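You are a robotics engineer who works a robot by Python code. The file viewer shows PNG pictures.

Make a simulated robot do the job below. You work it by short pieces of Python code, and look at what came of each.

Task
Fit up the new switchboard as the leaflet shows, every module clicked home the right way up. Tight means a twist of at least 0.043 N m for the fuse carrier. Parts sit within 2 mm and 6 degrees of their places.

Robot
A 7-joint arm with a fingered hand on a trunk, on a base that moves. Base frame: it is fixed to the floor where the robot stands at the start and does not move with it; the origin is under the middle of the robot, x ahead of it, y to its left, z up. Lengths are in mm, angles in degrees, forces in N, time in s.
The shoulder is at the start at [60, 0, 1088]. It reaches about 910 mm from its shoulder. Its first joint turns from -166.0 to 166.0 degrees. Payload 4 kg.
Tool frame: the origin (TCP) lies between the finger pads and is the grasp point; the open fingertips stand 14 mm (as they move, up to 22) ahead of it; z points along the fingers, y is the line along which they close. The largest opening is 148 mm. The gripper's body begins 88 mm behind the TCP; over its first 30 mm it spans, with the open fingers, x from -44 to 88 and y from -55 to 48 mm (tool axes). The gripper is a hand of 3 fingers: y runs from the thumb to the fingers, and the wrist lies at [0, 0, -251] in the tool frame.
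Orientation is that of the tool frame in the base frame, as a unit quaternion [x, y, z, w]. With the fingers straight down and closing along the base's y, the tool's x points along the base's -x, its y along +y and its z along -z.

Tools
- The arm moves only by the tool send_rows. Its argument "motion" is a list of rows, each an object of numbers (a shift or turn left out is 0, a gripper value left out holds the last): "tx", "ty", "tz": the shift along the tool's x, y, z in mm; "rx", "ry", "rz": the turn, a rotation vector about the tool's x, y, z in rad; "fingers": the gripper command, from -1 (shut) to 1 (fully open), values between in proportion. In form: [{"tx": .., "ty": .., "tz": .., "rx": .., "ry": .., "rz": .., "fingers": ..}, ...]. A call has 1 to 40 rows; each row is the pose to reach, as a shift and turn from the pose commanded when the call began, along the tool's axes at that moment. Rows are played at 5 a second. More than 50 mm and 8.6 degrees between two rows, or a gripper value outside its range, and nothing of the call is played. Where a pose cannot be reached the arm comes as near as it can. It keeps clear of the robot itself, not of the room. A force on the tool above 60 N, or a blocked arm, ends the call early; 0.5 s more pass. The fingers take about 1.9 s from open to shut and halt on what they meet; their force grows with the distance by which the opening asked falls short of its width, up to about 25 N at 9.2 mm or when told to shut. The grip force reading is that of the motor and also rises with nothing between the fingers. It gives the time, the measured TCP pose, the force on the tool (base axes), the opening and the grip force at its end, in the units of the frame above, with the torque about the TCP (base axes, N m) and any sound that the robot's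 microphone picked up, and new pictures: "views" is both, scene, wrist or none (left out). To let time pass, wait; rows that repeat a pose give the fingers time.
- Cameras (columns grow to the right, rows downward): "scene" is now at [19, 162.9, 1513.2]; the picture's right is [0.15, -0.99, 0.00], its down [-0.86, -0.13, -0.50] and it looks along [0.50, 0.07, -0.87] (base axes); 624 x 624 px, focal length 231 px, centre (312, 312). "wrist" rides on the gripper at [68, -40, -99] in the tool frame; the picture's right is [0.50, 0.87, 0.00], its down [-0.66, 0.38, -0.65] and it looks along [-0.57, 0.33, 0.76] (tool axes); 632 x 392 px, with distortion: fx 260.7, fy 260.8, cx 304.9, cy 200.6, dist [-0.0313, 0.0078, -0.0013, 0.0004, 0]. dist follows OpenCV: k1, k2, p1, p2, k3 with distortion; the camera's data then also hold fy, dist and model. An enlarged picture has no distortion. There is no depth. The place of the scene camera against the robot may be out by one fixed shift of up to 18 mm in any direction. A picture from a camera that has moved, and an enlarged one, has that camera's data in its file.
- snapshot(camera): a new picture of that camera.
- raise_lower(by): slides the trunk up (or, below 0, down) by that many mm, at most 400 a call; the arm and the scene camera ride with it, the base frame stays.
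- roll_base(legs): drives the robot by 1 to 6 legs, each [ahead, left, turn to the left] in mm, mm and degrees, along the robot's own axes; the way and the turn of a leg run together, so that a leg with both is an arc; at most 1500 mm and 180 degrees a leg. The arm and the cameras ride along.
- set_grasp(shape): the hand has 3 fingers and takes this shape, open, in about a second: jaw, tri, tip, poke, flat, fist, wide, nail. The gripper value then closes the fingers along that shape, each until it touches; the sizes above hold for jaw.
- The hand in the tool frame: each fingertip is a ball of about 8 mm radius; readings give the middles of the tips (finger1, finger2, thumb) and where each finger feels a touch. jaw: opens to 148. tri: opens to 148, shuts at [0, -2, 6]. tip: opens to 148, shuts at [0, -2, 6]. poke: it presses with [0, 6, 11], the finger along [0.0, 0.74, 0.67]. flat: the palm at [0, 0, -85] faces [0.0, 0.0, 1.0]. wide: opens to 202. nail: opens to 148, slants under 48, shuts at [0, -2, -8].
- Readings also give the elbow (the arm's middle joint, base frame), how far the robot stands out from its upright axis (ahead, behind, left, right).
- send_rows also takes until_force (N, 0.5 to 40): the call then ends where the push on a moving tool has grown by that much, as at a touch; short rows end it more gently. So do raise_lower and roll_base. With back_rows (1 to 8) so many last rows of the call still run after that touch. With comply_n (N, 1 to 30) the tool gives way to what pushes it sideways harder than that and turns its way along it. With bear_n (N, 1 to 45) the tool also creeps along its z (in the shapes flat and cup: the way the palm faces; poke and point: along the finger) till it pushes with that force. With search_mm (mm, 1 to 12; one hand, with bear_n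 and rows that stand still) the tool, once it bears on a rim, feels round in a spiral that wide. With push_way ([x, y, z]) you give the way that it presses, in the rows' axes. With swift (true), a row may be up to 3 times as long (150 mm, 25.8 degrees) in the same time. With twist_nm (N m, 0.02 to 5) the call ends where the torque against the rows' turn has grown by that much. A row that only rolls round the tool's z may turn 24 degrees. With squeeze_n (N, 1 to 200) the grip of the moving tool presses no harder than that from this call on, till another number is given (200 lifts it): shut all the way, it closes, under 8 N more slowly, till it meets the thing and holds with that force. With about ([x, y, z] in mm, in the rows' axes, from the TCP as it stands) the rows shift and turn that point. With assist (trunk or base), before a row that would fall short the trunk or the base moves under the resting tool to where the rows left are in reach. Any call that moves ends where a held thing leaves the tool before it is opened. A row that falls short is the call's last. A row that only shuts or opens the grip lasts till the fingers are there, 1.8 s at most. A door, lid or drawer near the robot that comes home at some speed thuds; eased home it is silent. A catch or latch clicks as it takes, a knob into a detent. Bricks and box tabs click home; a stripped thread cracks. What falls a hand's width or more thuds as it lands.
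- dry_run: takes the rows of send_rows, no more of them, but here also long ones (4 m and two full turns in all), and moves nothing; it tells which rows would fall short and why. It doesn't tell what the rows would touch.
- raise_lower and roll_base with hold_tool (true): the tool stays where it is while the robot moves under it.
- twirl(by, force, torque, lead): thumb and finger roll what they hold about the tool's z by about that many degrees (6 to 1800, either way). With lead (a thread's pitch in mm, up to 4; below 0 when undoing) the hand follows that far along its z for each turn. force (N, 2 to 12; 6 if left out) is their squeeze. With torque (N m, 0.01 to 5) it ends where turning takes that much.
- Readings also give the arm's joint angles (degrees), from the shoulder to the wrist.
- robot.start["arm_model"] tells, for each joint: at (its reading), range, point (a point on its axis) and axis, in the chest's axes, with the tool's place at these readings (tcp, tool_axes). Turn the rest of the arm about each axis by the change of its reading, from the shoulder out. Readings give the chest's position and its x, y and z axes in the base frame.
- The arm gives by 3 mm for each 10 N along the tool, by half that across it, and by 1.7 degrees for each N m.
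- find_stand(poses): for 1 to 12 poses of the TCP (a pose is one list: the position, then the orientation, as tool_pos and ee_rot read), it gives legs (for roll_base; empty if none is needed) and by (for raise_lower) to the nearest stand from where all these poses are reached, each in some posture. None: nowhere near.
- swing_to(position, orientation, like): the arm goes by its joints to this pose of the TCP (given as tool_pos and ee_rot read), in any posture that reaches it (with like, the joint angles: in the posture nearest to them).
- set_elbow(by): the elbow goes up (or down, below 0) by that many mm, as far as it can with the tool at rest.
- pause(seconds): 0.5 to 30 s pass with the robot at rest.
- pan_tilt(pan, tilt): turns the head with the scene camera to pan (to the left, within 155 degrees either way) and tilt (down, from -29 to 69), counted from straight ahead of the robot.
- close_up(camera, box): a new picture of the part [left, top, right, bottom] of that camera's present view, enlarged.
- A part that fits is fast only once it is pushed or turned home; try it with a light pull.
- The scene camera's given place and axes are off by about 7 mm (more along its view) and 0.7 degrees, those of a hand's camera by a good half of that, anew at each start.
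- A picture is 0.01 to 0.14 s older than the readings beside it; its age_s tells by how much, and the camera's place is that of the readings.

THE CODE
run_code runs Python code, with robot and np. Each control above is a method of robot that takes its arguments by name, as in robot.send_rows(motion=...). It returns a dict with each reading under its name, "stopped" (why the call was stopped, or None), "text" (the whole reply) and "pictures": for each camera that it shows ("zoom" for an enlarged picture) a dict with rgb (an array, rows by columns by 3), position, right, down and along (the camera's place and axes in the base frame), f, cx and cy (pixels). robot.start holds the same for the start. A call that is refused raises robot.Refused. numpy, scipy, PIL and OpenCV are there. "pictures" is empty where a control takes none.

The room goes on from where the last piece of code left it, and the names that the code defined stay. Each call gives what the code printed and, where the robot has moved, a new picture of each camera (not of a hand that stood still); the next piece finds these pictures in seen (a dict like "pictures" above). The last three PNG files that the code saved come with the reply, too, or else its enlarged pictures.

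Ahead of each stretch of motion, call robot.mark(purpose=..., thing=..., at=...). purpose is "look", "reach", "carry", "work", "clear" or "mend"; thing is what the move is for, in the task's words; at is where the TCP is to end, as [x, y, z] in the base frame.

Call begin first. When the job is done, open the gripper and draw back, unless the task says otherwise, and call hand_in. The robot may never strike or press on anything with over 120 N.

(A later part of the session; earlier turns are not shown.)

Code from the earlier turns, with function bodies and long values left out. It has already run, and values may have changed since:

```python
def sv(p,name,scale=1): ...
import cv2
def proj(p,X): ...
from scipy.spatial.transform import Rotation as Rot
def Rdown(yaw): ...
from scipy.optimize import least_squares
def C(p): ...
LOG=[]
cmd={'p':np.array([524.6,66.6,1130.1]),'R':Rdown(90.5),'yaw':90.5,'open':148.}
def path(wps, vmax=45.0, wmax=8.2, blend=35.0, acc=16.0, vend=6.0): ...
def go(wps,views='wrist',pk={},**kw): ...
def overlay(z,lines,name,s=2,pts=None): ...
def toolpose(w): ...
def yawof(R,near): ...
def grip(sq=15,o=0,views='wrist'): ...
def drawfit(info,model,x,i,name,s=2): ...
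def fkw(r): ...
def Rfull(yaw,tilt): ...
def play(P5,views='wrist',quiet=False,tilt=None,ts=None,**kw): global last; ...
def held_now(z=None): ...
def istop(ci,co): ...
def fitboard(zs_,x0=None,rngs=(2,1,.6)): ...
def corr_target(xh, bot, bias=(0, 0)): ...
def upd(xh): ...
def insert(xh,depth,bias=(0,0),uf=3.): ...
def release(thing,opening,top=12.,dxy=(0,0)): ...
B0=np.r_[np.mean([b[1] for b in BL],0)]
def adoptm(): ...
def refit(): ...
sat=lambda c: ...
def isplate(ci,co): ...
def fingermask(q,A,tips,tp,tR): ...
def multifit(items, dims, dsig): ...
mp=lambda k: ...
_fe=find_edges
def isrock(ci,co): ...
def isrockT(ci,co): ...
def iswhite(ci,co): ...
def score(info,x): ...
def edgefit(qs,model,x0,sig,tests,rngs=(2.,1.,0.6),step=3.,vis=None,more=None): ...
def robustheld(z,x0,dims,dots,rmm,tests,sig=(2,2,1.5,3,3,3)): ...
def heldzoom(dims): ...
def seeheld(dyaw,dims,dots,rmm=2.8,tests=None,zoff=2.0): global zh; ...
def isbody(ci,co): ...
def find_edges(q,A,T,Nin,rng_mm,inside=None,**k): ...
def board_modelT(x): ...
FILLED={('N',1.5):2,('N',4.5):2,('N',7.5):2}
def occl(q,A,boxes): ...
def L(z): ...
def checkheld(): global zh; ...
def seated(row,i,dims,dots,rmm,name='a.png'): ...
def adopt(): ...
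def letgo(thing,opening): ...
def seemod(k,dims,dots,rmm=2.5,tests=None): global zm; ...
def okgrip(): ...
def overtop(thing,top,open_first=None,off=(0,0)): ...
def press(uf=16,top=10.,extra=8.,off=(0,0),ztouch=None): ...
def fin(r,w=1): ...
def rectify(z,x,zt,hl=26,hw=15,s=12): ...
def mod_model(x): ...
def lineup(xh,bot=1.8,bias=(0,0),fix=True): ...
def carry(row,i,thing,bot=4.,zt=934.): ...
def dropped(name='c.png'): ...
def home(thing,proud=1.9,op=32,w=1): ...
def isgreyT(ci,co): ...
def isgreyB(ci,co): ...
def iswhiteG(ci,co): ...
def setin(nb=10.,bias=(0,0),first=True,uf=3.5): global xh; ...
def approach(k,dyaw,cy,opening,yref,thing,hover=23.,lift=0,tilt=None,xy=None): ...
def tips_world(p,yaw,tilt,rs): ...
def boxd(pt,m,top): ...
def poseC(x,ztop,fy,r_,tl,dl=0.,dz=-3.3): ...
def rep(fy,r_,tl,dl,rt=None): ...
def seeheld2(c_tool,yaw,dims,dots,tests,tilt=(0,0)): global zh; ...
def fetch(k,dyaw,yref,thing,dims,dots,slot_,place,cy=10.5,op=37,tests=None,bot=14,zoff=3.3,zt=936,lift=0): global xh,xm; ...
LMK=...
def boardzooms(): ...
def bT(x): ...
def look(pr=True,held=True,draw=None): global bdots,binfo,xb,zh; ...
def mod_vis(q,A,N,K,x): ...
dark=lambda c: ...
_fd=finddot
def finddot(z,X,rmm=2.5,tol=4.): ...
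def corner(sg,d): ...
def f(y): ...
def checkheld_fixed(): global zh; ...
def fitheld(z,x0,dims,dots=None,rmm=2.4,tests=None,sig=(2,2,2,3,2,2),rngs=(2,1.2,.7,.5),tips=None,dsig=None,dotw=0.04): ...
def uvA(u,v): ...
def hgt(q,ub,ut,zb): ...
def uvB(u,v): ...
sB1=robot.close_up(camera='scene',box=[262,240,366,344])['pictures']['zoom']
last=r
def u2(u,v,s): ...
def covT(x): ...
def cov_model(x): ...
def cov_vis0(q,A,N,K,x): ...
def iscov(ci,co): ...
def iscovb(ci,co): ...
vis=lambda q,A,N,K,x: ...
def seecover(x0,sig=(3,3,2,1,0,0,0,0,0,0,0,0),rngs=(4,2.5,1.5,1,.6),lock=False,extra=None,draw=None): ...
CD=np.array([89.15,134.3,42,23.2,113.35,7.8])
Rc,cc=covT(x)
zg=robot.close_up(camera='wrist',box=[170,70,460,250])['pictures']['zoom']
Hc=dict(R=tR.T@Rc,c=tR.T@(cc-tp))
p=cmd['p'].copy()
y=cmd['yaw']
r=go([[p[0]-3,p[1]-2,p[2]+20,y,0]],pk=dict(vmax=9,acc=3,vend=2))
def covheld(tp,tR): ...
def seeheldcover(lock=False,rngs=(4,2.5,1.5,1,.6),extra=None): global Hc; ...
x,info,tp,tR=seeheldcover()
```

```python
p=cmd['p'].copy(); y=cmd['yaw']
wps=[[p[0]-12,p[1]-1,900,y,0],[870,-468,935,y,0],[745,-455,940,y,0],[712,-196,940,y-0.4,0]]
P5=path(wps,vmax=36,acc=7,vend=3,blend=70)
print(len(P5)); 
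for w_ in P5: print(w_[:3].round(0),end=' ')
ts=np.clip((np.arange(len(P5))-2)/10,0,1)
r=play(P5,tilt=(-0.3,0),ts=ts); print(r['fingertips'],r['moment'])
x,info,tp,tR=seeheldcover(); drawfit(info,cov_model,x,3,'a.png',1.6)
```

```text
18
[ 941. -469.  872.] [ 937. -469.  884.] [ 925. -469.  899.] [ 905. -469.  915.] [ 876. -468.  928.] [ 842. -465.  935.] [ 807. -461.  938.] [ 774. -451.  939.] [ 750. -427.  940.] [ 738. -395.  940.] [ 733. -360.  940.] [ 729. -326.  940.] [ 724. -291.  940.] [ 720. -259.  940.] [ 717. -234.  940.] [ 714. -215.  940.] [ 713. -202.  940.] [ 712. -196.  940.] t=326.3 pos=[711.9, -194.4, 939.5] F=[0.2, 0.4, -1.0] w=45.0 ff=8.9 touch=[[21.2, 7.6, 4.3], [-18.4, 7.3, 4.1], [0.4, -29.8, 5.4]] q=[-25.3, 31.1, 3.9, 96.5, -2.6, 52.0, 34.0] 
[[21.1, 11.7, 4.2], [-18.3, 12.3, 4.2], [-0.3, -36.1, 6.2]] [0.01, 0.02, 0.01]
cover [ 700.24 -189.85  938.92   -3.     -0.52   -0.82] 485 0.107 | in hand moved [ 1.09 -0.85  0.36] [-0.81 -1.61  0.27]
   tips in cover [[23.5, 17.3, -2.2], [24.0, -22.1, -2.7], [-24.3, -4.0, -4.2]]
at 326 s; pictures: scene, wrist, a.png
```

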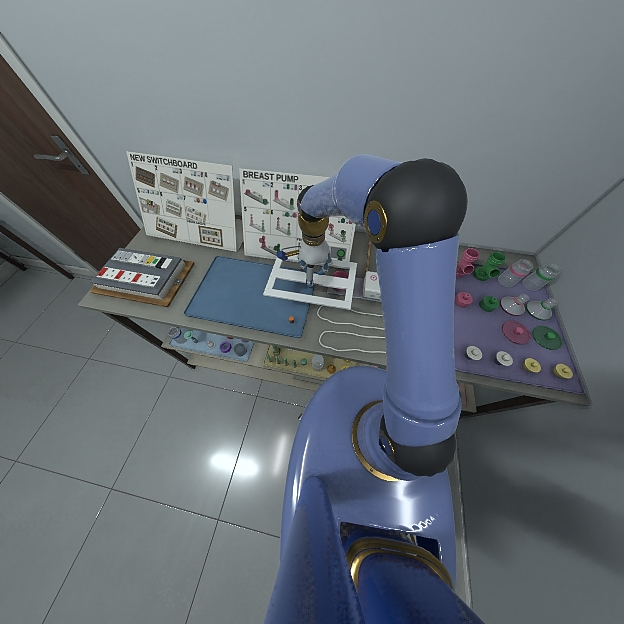

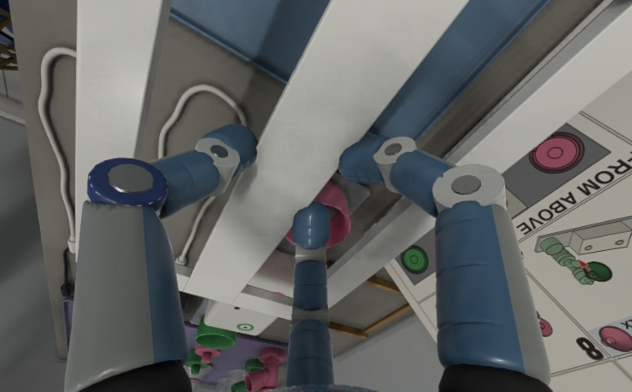

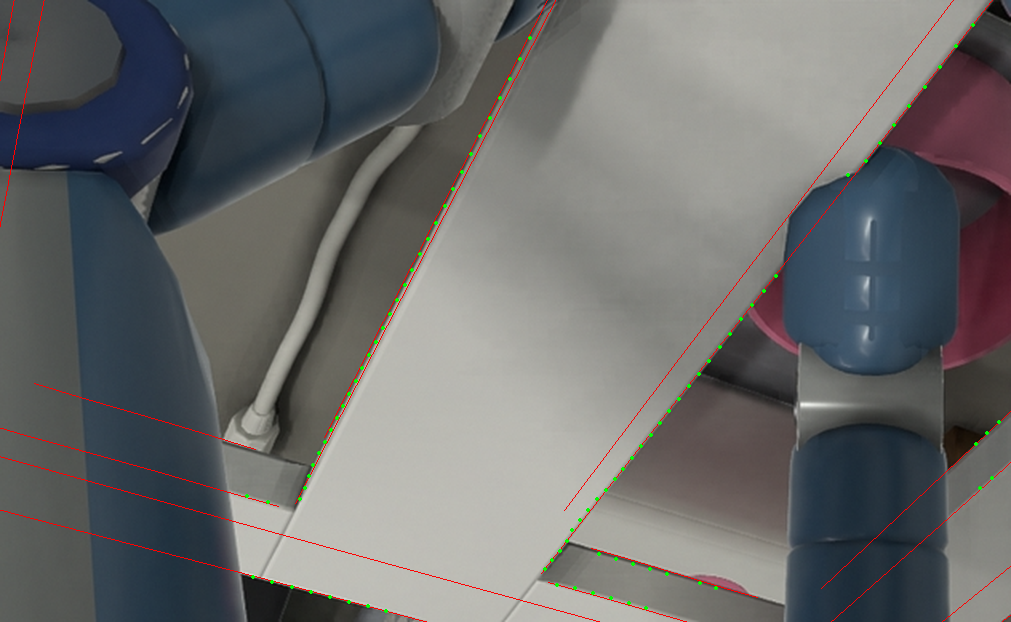

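```python
sCh=robot.close_up(camera='scene',box=[255,225,365,335])['pictures']['zoom']
a=np.radians(0.62); d=np.array([708.5,452.5])-np.array([711.9,-194.6]); leg=[float(d@[np.cos(a),np.sin(a)]),float(d@[-np.sin(a),np.cos(a)]),0.]
print(leg)
robot.mark(purpose='carry',thing='cover plate',at=[708,453,897])
r=robot.roll_base(legs=[leg]); print(r['text']); last=r
w=robot.snapshot(camera='wrist')['pictures']['wrist']; tp,tR=toolpose(w); print(tp,yawof(tR,0),cmd['yaw'])
sCb=robot.close_up(camera='scene',box=[258,232,372,346])['pictures']['zoom']; sv(sCb,'a.png',1.6)
```

```text
[3.6023582702708947, 647.0989051257101, 0.0]
t: 330.9
tool_pos: [713.4, 436.5, 940.8]
ee_rot: [0.73, 0.684, 0.004, 0.003]
contact_force: [-1.2, -0.4, -0.5]
moment: [-0.01, -0.01, -0.03]
grip_width: 45.0
finger_force: 8.5
shape: jaw
fingertips: [[20.8, 13.4, 3.9], [-17.6, 12.0, 5.4], [-0.3, -36.1, 6.2]]
touch: [[21.7, 6.4, 3.9], [-17.5, 6.8, 5.2], [-0.5, -30.1, 6.1]]
joint angles: [-25.3, 31.1, 3.9, 96.5, -2.6, 52.0, 34.0]
elbow: [469.6, 293.8, 1360.3]
trunk travel left (down, up): [-525.0, 65.0]
robot x, y, heading: [225.5, 211.1, 0.1]
stands out: [542.0, 293.0, 337.0, 273.0]
chest position: [226.4, 205.6, 1089.5]
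chest axes: [[1.0, 0.0015, 0.0001], [-0.0015, 1.0, 0.0002], [-0.0001, -0.0002, 1.0]]
head pan, tilt: [8.6, 59.9]
[713.52 435.6  941.22] -3.648042702760023 -3.148961620404656
at 331 s; pictures: scene, wrist, a.png
```

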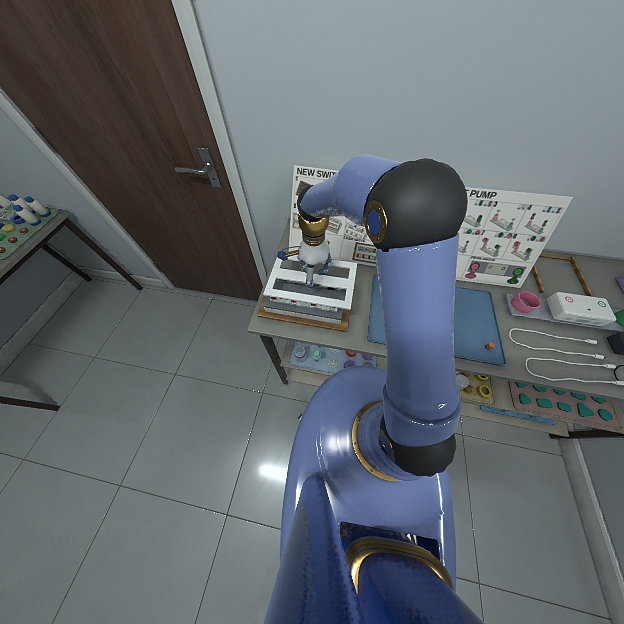

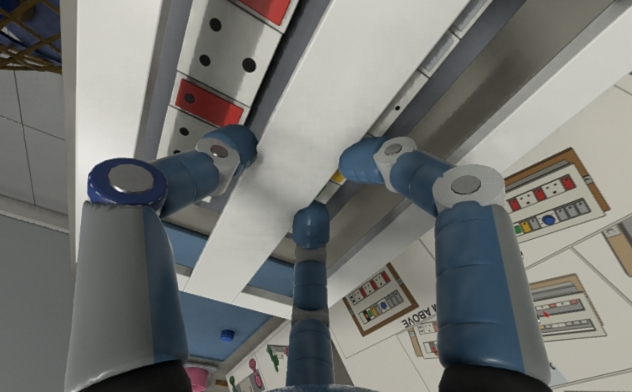

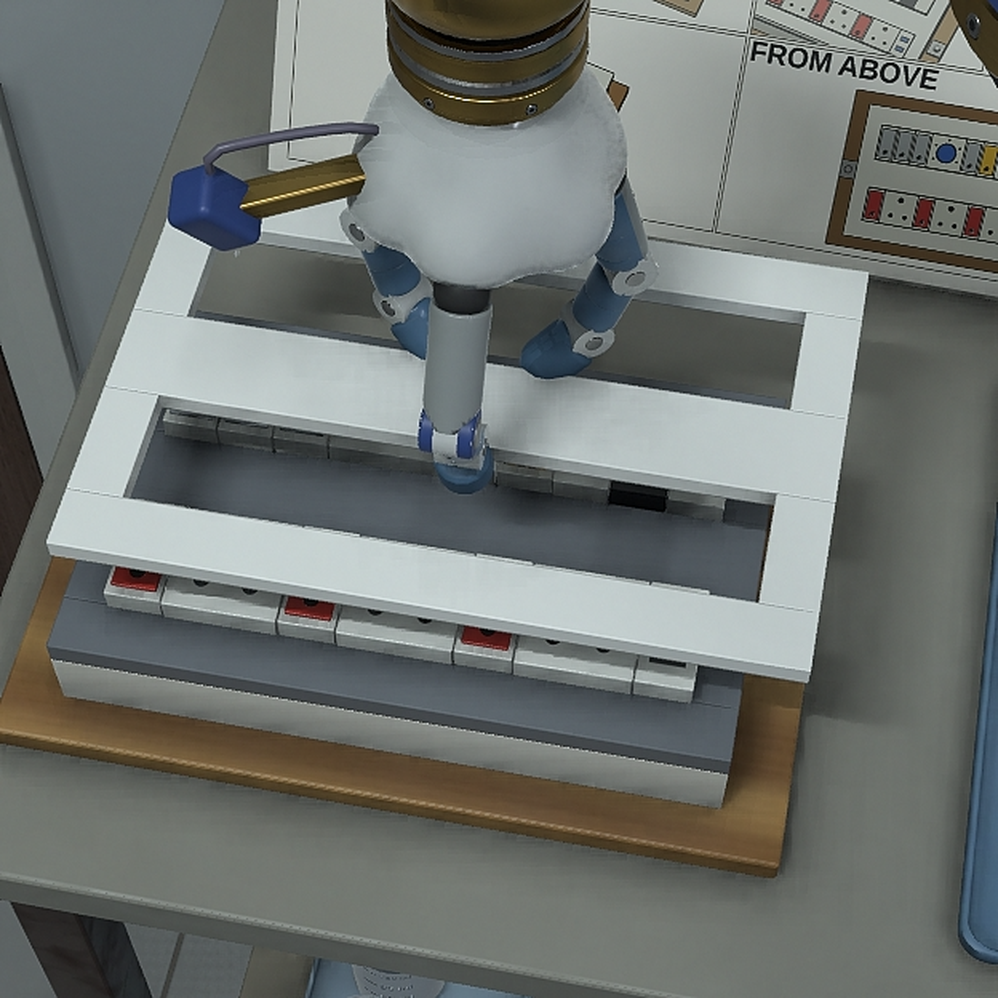

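```python
RB=Rot.from_euler('z',B0[2],degrees=True).as_matrix(); PB=B0[[0,1,3]].copy()
EX,EY,EZ=np.eye(3)
def boxedges(c,h,rho,kind,skip=(),inset=1.5,which='tbv'):
    S=[]; c=np.array(c,float); h=np.array(h,float); E=np.eye(3)
    for a in range(3):
        b_,c_=[i for i in range(3) if i!=a]
        for s1 in (1,-1):
            for s2 in (1,-1):
                if (b_,s1) in skip or (c_,s2) in skip: continue
                w='v' if a==2 else ('t' if s2>0 else 'b')
                if w not in which: continue
                m=c+E[b_]*s1*(h[b_]-rho)+E[c_]*s2*(h[c_]-rho); l=h[a]-inset
                S.append((m-E[a]*l,m+E[a]*l,E[b_]*s1,E[c_]*s2,rho,kind))
    return S
def covboxes(D):
    hd,hw,row,wd,wl,th=D[:6]; Bx=[([0,0,-th/2],[row-wd,hw,th/2],0)]
    for sg in (1,-1):
        Bx.append(([sg*(hd+row+wd)/2,0,-th/2],[(hd-row-wd)/2,hw,th/2],0))
        for s2 in (1,-1): Bx.append(([sg*row,s2*(hw+wl)/2,-th/2],[wd,(hw-wl)/2,th/2],1))
    return Bx
def covedges(D):
    hd,hw,row,wd,wl,th,rho=D; S=[]
    def e(a,b,n1):
        for n2,z in ((EZ,-rho),(-EZ,-th+rho)): S.append((np.r_[a,z]-n1*rho,np.r_[b,z]-n1*rho,n1,n2,rho,'c'))
    for sg in (1,-1):
        e([sg*hd,-hw+2],[sg*hd,hw-2],sg*EX); e([-hd+2,sg*hw],[hd-2,sg*hw],sg*EY)
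        for r0 in (row,-row):
            e([r0+sg*wd,-wl+2],[r0+sg*wd,wl-2],-sg*EX); e([r0-wd+2,sg*wl],[r0+wd-2,sg*wl],-sg*EY)
    return S
MODS=list(FILLED.items()); MOFF={k:np.zeros(2) for k,w in MODS}
def modc(k): return np.array([42.*(1 if k[0]=='F' else -1),(4.5-k[1])*22.49])+MOFF[k]
MD=np.array([22.3,0.22,10.,0.5])
def modboxes(): return [([*modc(k),MD[2]/2],[MD[0],w*11.245-MD[1],MD[2]/2],0) for k,w in MODS]
def boardedges():
    S=boxedges([0,0,-3],[85,130,3],0.4,'f',which='t')
    for k,w in MODS:
        skip=[(1,1)]*(k[1]-(w-1)/2>0)+[(1,-1)]*(k[1]+(w-1)/2<9)
        S+=boxedges([*modc(k),MD[2]/2],[MD[0],w*11.245-MD[1],MD[2]/2],MD[3],'m' if k!=('F',8) else 'k',skip=skip,which='tb',inset=2)
    return S
def e2p(S,step,ns=None):
    ns=ns or [max(2,int(np.linalg.norm(s[1]-s[0])/step)) for s in S]
    A=np.vstack([s[0]+np.outer((np.arange(n)+.5)/n,s[1]-s[0]) for s,n in zip(S,ns)])
    rep=lambda j:np.repeat(np.array([s[j] for s in S]),ns,axis=0)
    T=rep(1)-rep(0); T/=np.linalg.norm(T,axis=1)[:,None]
    return dict(A=A,T=T,n1=rep(2),n2=rep(3),rho=rep(4),K=rep(5),ns=ns)
def sil(P,R,c,o):
    A=P['A']@R.T+c; T=P['T']@R.T; n1=P['n1']@R.T; n2=P['n2']@R.T; d=o-A; d/=np.linalg.norm(d,axis=1)[:,None]
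    m=np.cross(T,d); m/=np.linalg.norm(m,axis=1)[:,None]; m*=np.sign((m*(n1+n2)).sum(1))[:,None]
    a,b=(n1*d).sum(1),(n2*d).sum(1); ok=((a>0.05)&(b<-0.0))|((b>0.05)&(a<-0.0))
    return A+m*P['rho'][:,None],T,m,ok
def occB(q,A,Bx,R,c,grow=0.,pull=1.2):
    o=q['position']; d=o-A; A2=A+d/np.linalg.norm(d,axis=1)[:,None]*pull
    return occl(q,A2,[(c+R@np.array(b[0],float),R,-np.array(b[1])-grow,np.array(b[1])+grow) for b in Bx])
def fmask(q,A,tips,tp,tR):
    ok=np.ones(len(A),bool); o=q['position']; d=A-o; Ln=np.linalg.norm(d,axis=1); d=d/Ln[:,None]
    for t,rad in zip(tips,([.866,.5,0],[-.866,.5,0],[0,-1,0])):
        t=np.array(t); rad=np.array(rad); pts=[t,t+rad*19+[0,0,-19],rad*64+[0,0,-50],rad*45+[0,0,-95]]
        for a,b,rr in zip(pts[:-1],pts[1:],(10.5,12.5,13)):
            for s_ in np.linspace(0,1,8):
                c=tp+tR@(a+(b-a)*s_); pr=d@(c-o); ok&=~((np.linalg.norm(np.cross(d,c-o),axis=1)<rr)&(pr<Ln+3))
    if len(A) and np.linalg.norm(o-tp)>300:
        for c,rr in (([0,0,-110],62),([0,0,-170],50),([0,0,-250],60),([68,-40,-105],28),([45,-25,-115],15)):
            c=tp+tR@np.array(c); ok&=np.linalg.norm(np.cross(d,c-o),axis=1)>rr
    return ok
def camc(q,c,piv):
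    Rr=Rot.from_rotvec(np.radians(c[3:6])).as_matrix()
    return dict(q,position=piv+Rr@(q['position']-piv)+c[:3],right=Rr@q['right'],down=Rr@q['down'],along=Rr@q['along'])
def brighter(ci,co): return ci.mean()>co.mean()+5 and sat(ci)<0.3
def framet(ci,co): return istop(ci,co)
def darker(ci,co): return ci.mean()<co.mean()-5
def anyc(ci,co): return sat(ci)<0.3 and np.abs(ci-co).max()>6
TJ={'c':anyc,'m':brighter,'k':darker,'f':framet}
def prep(z): 
    q=C(z); q['_f']=cv2.GaussianBlur(q['rgb'].astype(np.float32),(0,0),0.7); return q
def detect(q,P,R,c,rg,mask):
    A,T,m,ok=sil(P,R,c,q['position']); u=proj(q,A); Hh,Ww=q['rgb'].shape[:2]
    ok&=(u[:,0]>6)&(u[:,0]<Ww-6)&(u[:,1]>6)&(u[:,1]<Hh-6)&((A-q['position'])@q['along']>20)
    if ok.any(): ok[ok]=mask(q,A[ok])
    uv=np.zeros((len(A),2)); n=uv.copy(); sc=np.ones(len(A))
    for k in set(P['K'][ok]):
        s=ok&(P['K']==k); uv[s],n[s],ok[s],sc[s]=_fe(q,A[s],T[s],-m[s],rg,TJ[k],off_mm=0.45,gmin=2.0)
    return uv,n,ok,sc
def eres(q,P,R,c,F):
    uv,n,ok,sc=F
    if not ok.any(): return np.zeros(0)
    A=sil({k:v[ok] for k,v in P.items() if k!='ns'},R,c,q['position'])[0]
    return ((proj(q,A)-uv[ok])*n[ok]).sum(1)/sc[ok]
def drawJ(q,items,name,s=2):
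    pts=np.vstack([F[0][F[2]] for P,R,c,F in items]); lines=[]
    for P,R,c,F in items:
        A,T,m,ok=sil(P,R,c,q['position']); lines+=[proj(q,[a-t,a+t]) for a,t in zip(A[F[2]],T[F[2]])]
    return overlay(q,lines,name,s,pts)
# module places from the scene picture of the finished rows
qB=prep(sB1); cB=np.zeros(6); tpB=np.array([729.3,408.5,965.2]); tipsB=[[31.3,18.6,6.4],[-33.1,18.5,5.4],[0,-38.2,6]]
maskB=lambda q,A: fmask(q,A,tipsB,tpB,Rdown(-2.7))&occB(q,A,modboxes(),RB,PB)
for rg in (5,3,2,1,.7):
    P=e2p(boardedges(),2.5); F=detect(camc(qB,cB,PB),P,RB,PB,rg,maskB)
    s=least_squares(lambda c:np.r_[eres(camc(qB,c,PB),P,RB,PB,F)/.1,c/[4,4,4,.3,.3,.3]],cB,loss='cauchy',f_scale=max(1.5,rg*2)); cB=s.x
print(cB,F[2].sum(),np.median(np.abs(s.fun))*.1)
e=eres(camc(qB,cB,PB),P,RB,PB,F); seg=np.repeat(np.arange(len(P['ns'])),P['ns'])[F[2]]; S=boardedges()
for i in sorted(set(seg)):
    m=(S[i][0]+S[i][1])/2; print(S[i][5],m.round(0),S[i][2],S[i][3][2],(seg==i).sum(),(-np.median(e[seg==i])).round(2))
drawJ(camc(qB,cB,PB),[(P,RB,PB,F)],'a.png',2.2)
```

```text
[ 0.51  0.66 -0.29 -0.11  0.05 -0.02] 572 0.07771773476615905
f [  0. 130.  -0.] [0. 1. 0.] 1.0 65 -0.02
f [   0. -130.   -0.] [-0. -1. -0.] 1.0 66 -0.01
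f [85.  0. -0.] [1. 0. 0.] 1.0 90 0.03
m [-20.  67.  10.] [1. 0. 0.] 1.0 16 -0.17
m [-64.  67.   0.] [-1. -0. -0.] -1.0 16 -0.03
m [-20.   0.  10.] [1. 0. 0.] 1.0 16 -0.17
m [-64.   0.   0.] [-1. -0. -0.] -1.0 16 -0.02
m [-20. -67.  10.] [1. 0. 0.] 1.0 16 -0.16
m [-64. -67.   0.] [-1. -0. -0.] -1.0 16 -0.02
m [-42. 112.  10.] [0. 1. 0.] 1.0 16 0.09
m [-20. 101.  10.] [1. 0. 0.] 1.0 7 0.15
m [-64. 101.   0.] [-1. -0. -0.] -1.0 7 -0.36
m [-20.  34.  10.] [1. 0. 0.] 1.0 7 0.15
m [-64.  34.   0.] [-1. -0. -0.] -1.0 7 -0.38
m [-20. -34.  10.] [1. 0. 0.] 1.0 7 0.18
m [-64. -34.   0.] [-1. -0. -0.] -1.0 7 -0.41
m [ -42. -112.   10.] [-0. -1. -0.] 1.0 16 0.02
m [ -20. -101.   10.] [1. 0. 0.] 1.0 7 0.2
m [ -64. -101.    0.] [-1. -0. -0.] -1.0 7 -0.37
m [ 64. -11.  10.] [1. 0. 0.] 1.0 7 0.03
m [ 20. -11.   0.] [-1. -0. -0.] -1.0 7 -0.28
m [64. 22. 10.] [1. 0. 0.] 1.0 16 -0.23
m [20. 22.  0.] [-1. -0. -0.] -1.0 16 -0.04
m [64. 56. 10.] [1. 0. 0.] 1.0 7 -0.37
m [20. 56.  0.] [-1. -0. -0.] -1.0 7 0.09
m [ 42. 112.  10.] [0. 1. 0.] 1.0 16 0.02
m [ 64. 101.  10.] [1. 0. 0.] 1.0 7 -0.67
m [ 20. 101.   0.] [-1. -0. -0.] -1.0 7 0.41
m [64. 79. 10.] [1. 0. 0.] 1.0 7 -0.59
m [20. 79.  0.] [-1. -0. -0.] -1.0 7 0.33
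k [ 64. -79.  10.] [1. 0. 0.] 1.0 7 0.0
k [ 20. -79.   0.] [-1. -0. -0.] -1.0 7 0.21
m [  42. -112.   10.] [-0. -1. -0.] 1.0 16 0.08
m [  64. -101.   10.] [1. 0. 0.] 1.0 7 -0.38
m [  20. -101.    0.] [-1. -0. -0.] -1.0 7 0.16
m [ 64. -56.  10.] [1. 0. 0.] 1.0 5 -0.34
m [ 20. -56.   0.] [-1. -0. -0.] -1.0 7 0.06
m [ 20. -34.   0.] [-1. -0. -0.] -1.0 7 -0.36
at 331 s; pictures: a.png
```

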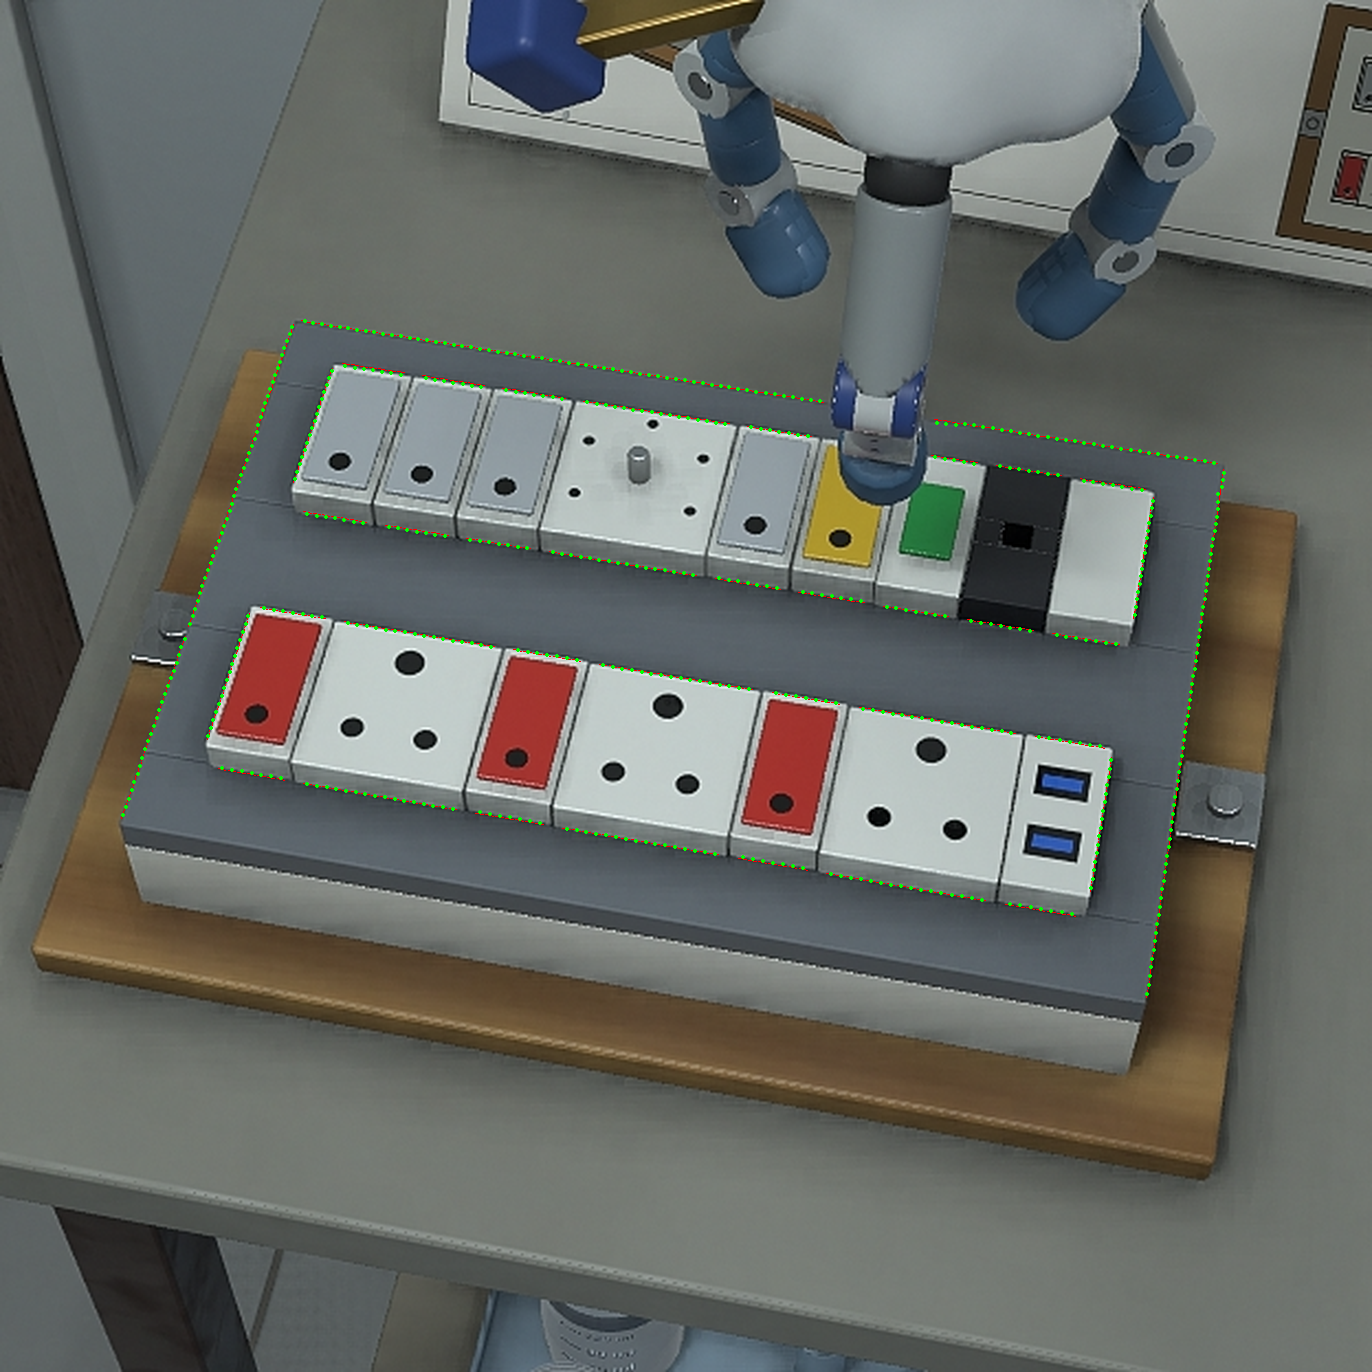

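```python
for k,v in {('N',1.5):-.12,('N',4.5):-.12,('N',7.5):-.12,('N',0):.32,('N',3):.33,('N',6):.35,('N',9):.35,('F',5):.22,('F',3.5):-.1,('F',2):-.27,('F',0):-.62,('F',1):-.53,('F',8):-.1,('F',9):-.32,('F',7):-.23,('F',6):.33}.items(): MOFF[k][0]=v
MOFF[('N',4.5)][1]=-.1; MOFF[('N',7.5)][1]=-.15; MD[:]=[22.22,0.18,10.,0.5]
DOTS=[]
for k in LMK:
    for h in LMK[k][0]: DOTS.append((np.r_[modc(k),10.]+h,LMK[k][1],k))
CDJ=np.array([89.3,134.4,42,23.1,113.2,8.0,0.5])
WB=[[100,0,310,130],[300,0,510,130],[422,0,632,130],[40,60,250,190],[200,60,410,190],[360,70,570,200],[130,170,340,300],[290,170,500,300],[160,230,330,335]]
def grabJ(sbox=(258,232,372,346)):
    zw=[robot.close_up(camera='wrist',box=b)['pictures']['zoom'] for b in WB]
    zs=[robot.close_up(camera='scene',box=list(sbox))['pictures']['zoom']]
    return zw,zs,np.array(last['fingertips'])
def covW(x):
    R,c=covT(x); return RB@R,PB+RB@c      # x is the cover's pose in the board's axes
def inboard(Rw,c):
    Rl=RB.T@Rw; yw=np.degrees(np.arctan2(Rl[1,0],Rl[0,0]))
    for i in range(3):
        rv=Rot.from_matrix(Rl@Rot.from_euler('z',-yw,degrees=True).as_matrix()).as_rotvec(degrees=True); yw+=rv[2]
    return np.r_[RB.T@(c-PB),yw,rv[0],rv[1]]
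def jointfit(data,x0=None,use='ws',dims=False,rngs=(3,2,1.2,.8,.55),cs0=None,pr=True,sx=(3,3,3,1,2,2)):
    zw,zs,tips=data; tp,tR=toolpose(zw[0]); qw=[prep(z) for z in zw] if 'w' in use else []; qs=[prep(z) for z in zs] if 's' in use else []
    if x0 is None: x0=inboard(tR@Hc['R'],tp+tR@Hc['c'])
    y0=np.r_[x0,np.zeros(6),cB if cs0 is None else cs0,CDJ]; sg=np.r_[sx,1.5,1.5,1.5,.2,.2,.2,2.5,2.5,2.5,.15,.15,.15,np.array([1,1,1e-4,.5,.5,.5,.3]) if dims else np.ones(7)*1e-4]
    fr=sg>1e-3; y=y0.copy(); Pb=e2p(boardedges(),2.5); nsc=e2p(covedges(CDJ),3.5)['ns']; MB=modboxes()
    cams=lambda y:[camc(q,y[6:12],tp) for q in qw]+[camc(q,y[12:18],PB) for q in qs]
    for rg in rngs:
        Pc=e2p(covedges(y[18:]),0,nsc); Rc,cc=covW(y[:6]); CB=covboxes(y[18:]); Qs=cams(y)
        tq=camc(dict(position=tp,right=tR[:,0],down=tR[:,1],along=tR[:,2]),y[6:12],tp); tpp,tRR=tq['position'],np.stack([tq['right'],tq['down'],tq['along']],1)
        mb=lambda q,A: fmask(q,A,tips,tpp,tRR)&occB(q,A,MB,RB,PB)&occB(q,A,CB,Rc,cc,grow=min(rg,1.)*.7+.2,pull=0)
        mc=lambda q,A: fmask(q,A,tips,tpp,tRR)&occB(q,A,CB,Rc,cc,grow=-.1)&occB(q,A,MB,RB,PB,grow=.1,pull=0.3)
        Fb=[detect(q,Pb,RB,PB,rg,mb) for q in Qs]; Fc=[detect(q,Pc,Rc,cc,rg,mc) for q in Qs]
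        if rg==rngs[0] or rg==rngs[2]:
            dd=[]
            for loc,rm,k in DOTS:
                X=PB+RB@loc
                for grp in (range(len(qw)),range(len(qw),len(Qs))):
                    if not len(grp): continue
                    j=min(grp,key=lambda j:np.abs(proj(Qs[j],X)[0]/np.array(Qs[j]['rgb'].shape[1::-1])*2-1).max()); q=Qs[j]
                    if np.abs(proj(q,X)[0]/np.array(q['rgb'].shape[1::-1])*2-1).max()>.92: continue
                    if not(fmask(q,X[None],tips,tpp,tRR)&occB(q,X[None],CB,Rc,cc,grow=rm+.5,pull=0))[0]: continue
                    z=(zw if j<len(qw) else zs)[j-(0 if j<len(qw) else len(qw))]; d=_fd(z,X,rm,4.)
                    if d is not None: dd.append((j,X,d))
        def f(v):
            yy=y.copy(); yy[fr]=v; Qs=cams(yy); Pc=e2p(covedges(yy[18:]),0,nsc); Rc,cc=covW(yy[:6])
            res=[eres(q,Pb,RB,PB,F)/.15 for q,F in zip(Qs,Fb)]+[eres(q,Pc,Rc,cc,F)/.15 for q,F in zip(Qs,Fc)]
            res+=[(proj(Qs[j],X)[0]-d)*np.linalg.norm(X-Qs[j]['position'])/Qs[j]['f']/.1 for j,X,d in dd]
            return np.r_[np.concatenate(res),((yy-y0)/sg)[fr]]
        s=least_squares(f,y[fr],loss='cauchy',f_scale=max(1.,rg*2),x_scale=sg[fr],max_nfev=15); y[fr]=s.x
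    sd=np.sqrt(np.diag(np.linalg.pinv(s.jac.T@s.jac)))[:6]
    Qs=cams(y); Rc,cc=covW(y[:6]); Pc=e2p(covedges(y[18:]),0,nsc)
    tq=camc(dict(position=tp,right=tR[:,0],down=tR[:,1],along=tR[:,2]),y[6:12],tp); tpp,tRR=tq['position'],np.stack([tq['right'],tq['down'],tq['along']],1)
    out=dict(x=y[:6].copy(),y=y,tp=tpp,tR=tRR,Qs=Qs,items=[[(Pb,RB,PB,a),(Pc,Rc,cc,b)] for a,b in zip(Fb,Fc)],Hc=dict(R=tRR.T@Rc,c=tRR.T@(cc-tpp)))
    if pr: print(use,'cover in board',y[:6],'sd',sd,'n',[int(sum(F[2].sum() for F in FF[a:b])) for FF in (Fb,Fc) for a,b in ((0,len(qw)),(len(qw),99))],'dots',len(dd),'med',round(np.median(np.abs(s.fun))*.15,3),'\n   cams',y[6:18],y[18:] if dims else '')
    return out
import time; t0=time.time()
cmd['p']=(tp+np.array(last['tool_pos']))/2; cmd['yaw']=-3.62; cmd['R']=Rfull(cmd['yaw'],cmd['tilt'])
D0=grabJ(); J=jointfit(D0,rngs=(4,2.5,1.5,1,.7,.55),dims=True); print(time.time()-t0)
print(J['Hc']['c']-Hc['c'],Rot.from_matrix(J['Hc']['R']@Hc['R'].T).as_rotvec(degrees=True))
drawJ(J['Qs'][-1],J['items'][-1],'a.png',2); drawJ(J['Qs'][0],J['items'][0],'b.png',1.6); drawJ(J['Qs'][6],J['items'][6],'c.png',1.6)
```

```text
ws cover in board [  6.99 -16.3   66.89  -0.51  -0.36  -0.7 ] sd [0.05 0.05 0.09 0.02 0.03 0.03] n [285, 248, 361, 375] dots 5 med 0.041 
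   cams [ 0.84  0.76 -0.48 -0.01 -0.18  0.06  0.54  0.58 -0.31 -0.12 -0.06 -0.01] [ 89.09 134.16  42.    23.24 113.22   7.25   0.02]
9.797547101974487
[-0.5   0.21  0.03] [ 0.17  0.13 -0.06]
at 331 s; pictures: a.png, b.png, c.png
```

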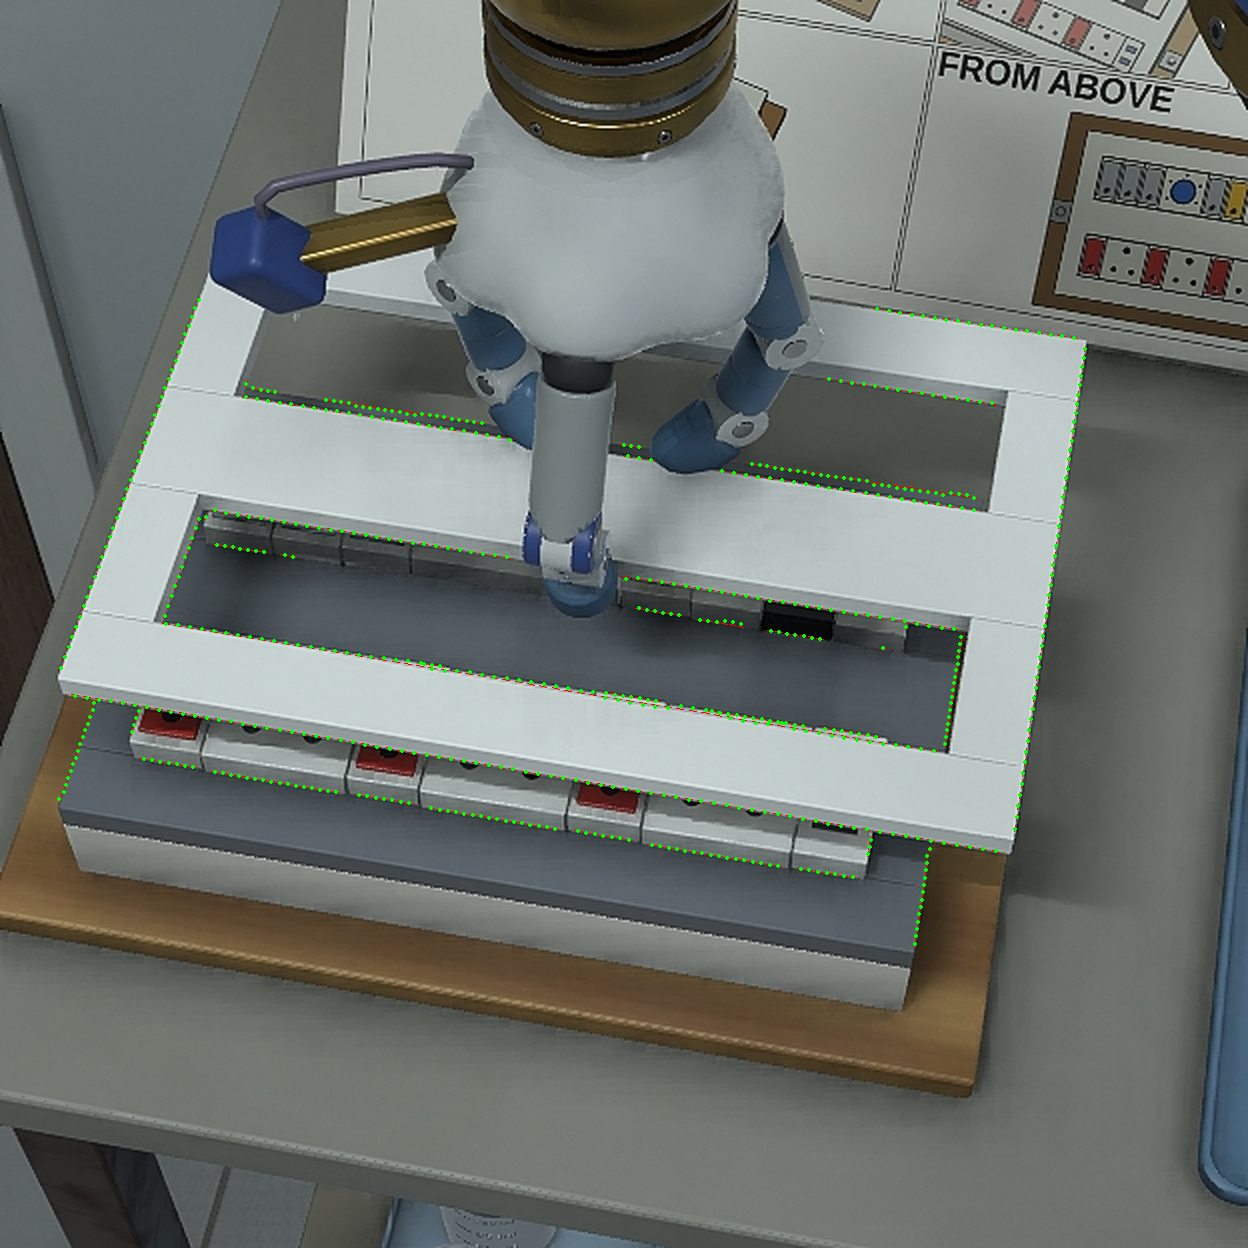

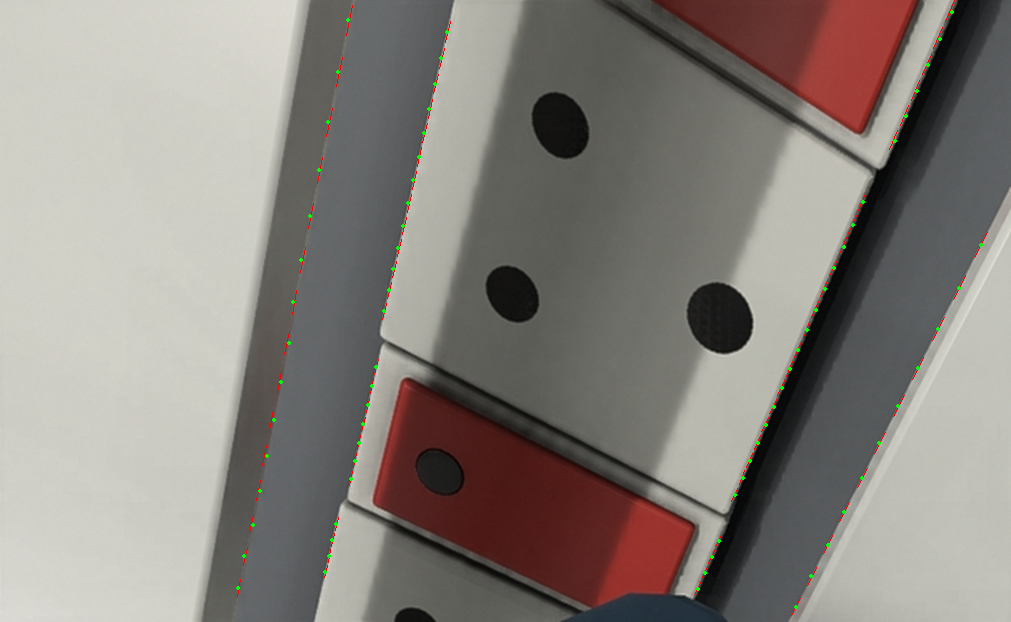

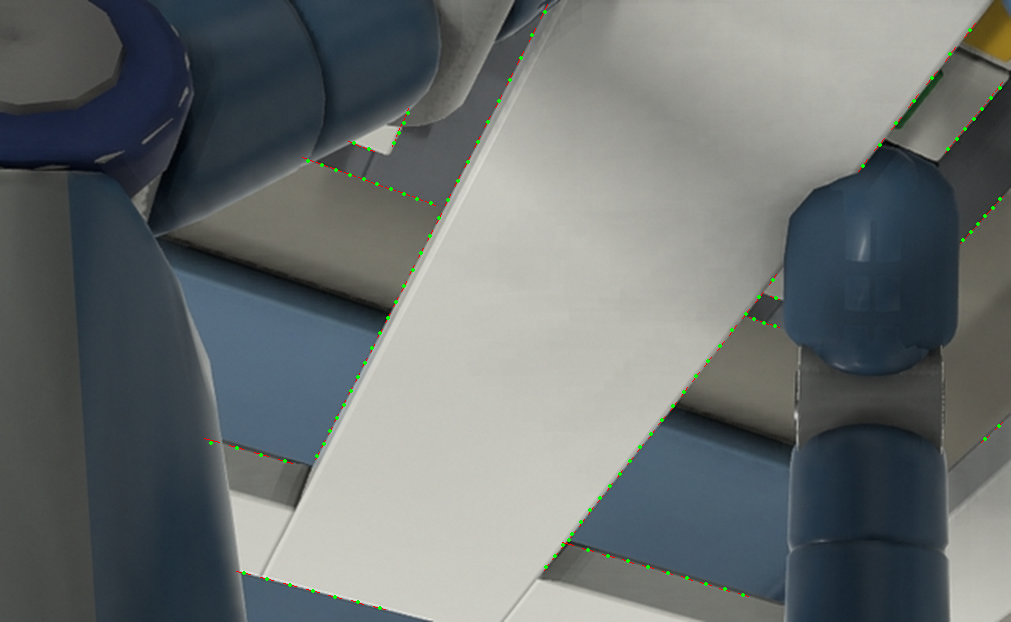

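```python
CDJ=np.array([89.1,134.2,42,23.24,113.22,7.25,0.02]); Hc=J['Hc']; cS=J['y'][12:18].copy()
def yawtilt(R,y0):
    s=least_squares(lambda v:Rot.from_matrix(Rfull(v[0],v[1:]).T@R).as_rotvec(),[y0,0,0]); return s.x[0],s.x[1:]
def covtarget(th,zend,g=0.8,u=-0.12):
    x=np.array([0,0,0,0,th,0.]); R,_=covT(x); e=R@[0,-113.22,-7.6]; x[:3]=np.array([u,-112.3-g,zend])-e; return x
def tooltarget(J,xt):
    Rw,c=covW(xt); R=Rw@J['Hc']['R'].T; p=c-R@J['Hc']['c']
    y,tl=yawtilt(R@J['tR'].T@cmd['R'],cmd['yaw']); return p,R,cmd['p']+p-J['tp'],y,tl
def report(x,Hc_,tips):
    R,c=covT(x); Rt=R@Hc_['R'].T; p=c-Rt@Hc_['c']
    for nm,sv_ in (('right',-1),('left',1)): print('  ',nm,'window ends (u-42,v,z):',[(c+R@[r0,sv_*113.22,-7.6]-[r0,0,0]).round(2).tolist() for r0 in (-42,42)])
    print('   tips',[(p+Rt@np.array(t)).round(1).tolist() for t in tips],'in cover',[(R.T@(p+Rt@np.array(t)-c)).round(1).tolist() for t in tips])
tipsM=np.mean([rr['fingertips'] for c_,rr,k_ in LOG[-2:]]+[last['fingertips']],0)
for th in (6,7,7.5): 
    print(th); report(covtarget(th,3.5),Hc,tipsM)
xt=covtarget(7,14.0); p_,R_,t,y,tl=tooltarget(J,xt); print(p_,t,y,tl)
robot.mark(purpose='carry',thing='cover plate',at=(p_-[0,0,10]).tolist())
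P5=path([[*t[:2],t[2]+12,y,0],[*t,y,0]],vmax=9,acc=2.5,vend=2,blend=10); print(P5.round(1))
r=play(P5,tilt=tl,ts=np.clip((np.arange(len(P5))+1)/(len(P5)-1),0,1))
D1_=grabJ(); J=jointfit(D1_,cs0=cS); report(J['x'],J['Hc'],last['fingertips']); print('target',xt)
print(J['Hc']['c']-Hc['c'],Rot.from_matrix(J['Hc']['R']@Hc['R'].T).as_rotvec(degrees=True)); Hc=J['Hc']
drawJ(J['Qs'][-1],J['items'][-1],'a.png',2); drawJ(J['Qs'][8],J['items'][8],'b.png',1.6)
```

```text
6
   right window ends (u-42,v,z): [[-0.12, -113.1, 3.5], [-0.12, -113.1, 3.5]]
   left window ends (u-42,v,z): [[-0.12, 112.1, 27.17], [-0.12, 112.1, 27.17]]
   tips [[24.2, 16.1, 22.9], [23.8, -22.1, 17.5], [-24.0, -3.9, 18.5]] in cover [[24.3, 17.3, -1.8], [23.9, -21.3, -3.2], [-23.9, -3.0, -4.1]]
7
   right window ends (u-42,v,z): [[-0.12, -113.1, 3.5], [-0.12, -113.1, 3.5]]
   left window ends (u-42,v,z): [[-0.12, 111.65, 31.1], [-0.12, 111.65, 31.1]]
   tips [[24.2, 15.8, 25.2], [23.8, -22.4, 19.0], [-24.0, -4.2, 20.4]] in cover [[24.3, 17.3, -1.8], [23.9, -21.3, -3.2], [-23.9, -3.0, -4.1]]
7.5
   right window ends (u-42,v,z): [[-0.12, -113.1, 3.5], [-0.12, -113.1, 3.5]]
   left window ends (u-42,v,z): [[-0.12, 111.4, 33.06], [-0.12, 111.4, 33.06]]
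   tips [[24.2, 15.6, 26.3], [23.8, -22.5, 19.8], [-24.0, -4.3, 21.4]] in cover [[24.3, 17.3, -1.8], [23.9, -21.3, -3.2], [-23.9, -3.0, -4.1]]
[708.05 451.24 908.6 ] [707.15 450.93 908.87] -3.0840449980354614 [0.43 7.35]
[[712.8 437.7 938.8  -3.6   0. ]
 [711.6 440.5 935.   -3.5   0. ]
 [709.9 444.4 929.6  -3.3   0. ]
 [708.1 448.7 923.   -3.2   0. ]
 [707.2 450.8 916.5  -3.1   0. ]
 [707.1 450.9 911.7  -3.1   0. ]
 [707.1 450.9 908.9  -3.1   0. ]]
t=332.7 pos=[708.1, 451.3, 909.0] F=[0.0, -0.2, -1.9] w=45.0 ff=8.9 touch=[[21.0, 7.1, 4.4], [-17.9, 7.1, 4.7], [-0.1, -29.6, 5.8]] q=[-20.6, 32.8, 7.9, 100.9, 3.5, 43.0, 28.0] 
ws cover in board [ 0.32 -0.79 35.44 -0.21  6.92 -0.08] sd [0.03 0.06 0.04 0.02 0.03 0.03] n [284, 95, 359, 401] dots 7 med 0.049 
   cams [ 1.42  0.34  0.35 -0.09 -0.09 -0.07  0.57  0.56 -0.19 -0.12 -0.1  -0.03] 
   right window ends (u-42,v,z): [[-0.08, -112.11, 14.22], [-0.08, -112.43, 14.3]]
   left window ends (u-42,v,z): [[0.75, 112.68, 41.49], [0.74, 112.37, 41.57]]
   tips [[25.4, 16.7, 35.7], [23.8, -21.2, 29.3], [-24.2, -3.6, 30.8]] in cover [[25.1, 17.4, -1.8], [23.5, -20.9, -3.7], [-24.5, -3.5, -4.2]]
target [-0.12 -1.65 35.34  0.    7.    0.  ]
[-0.01 -0.    0.04] [-0.06 -0.01  0.02]
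at 333 s; pictures: scene, wrist, a.png, b.png
```

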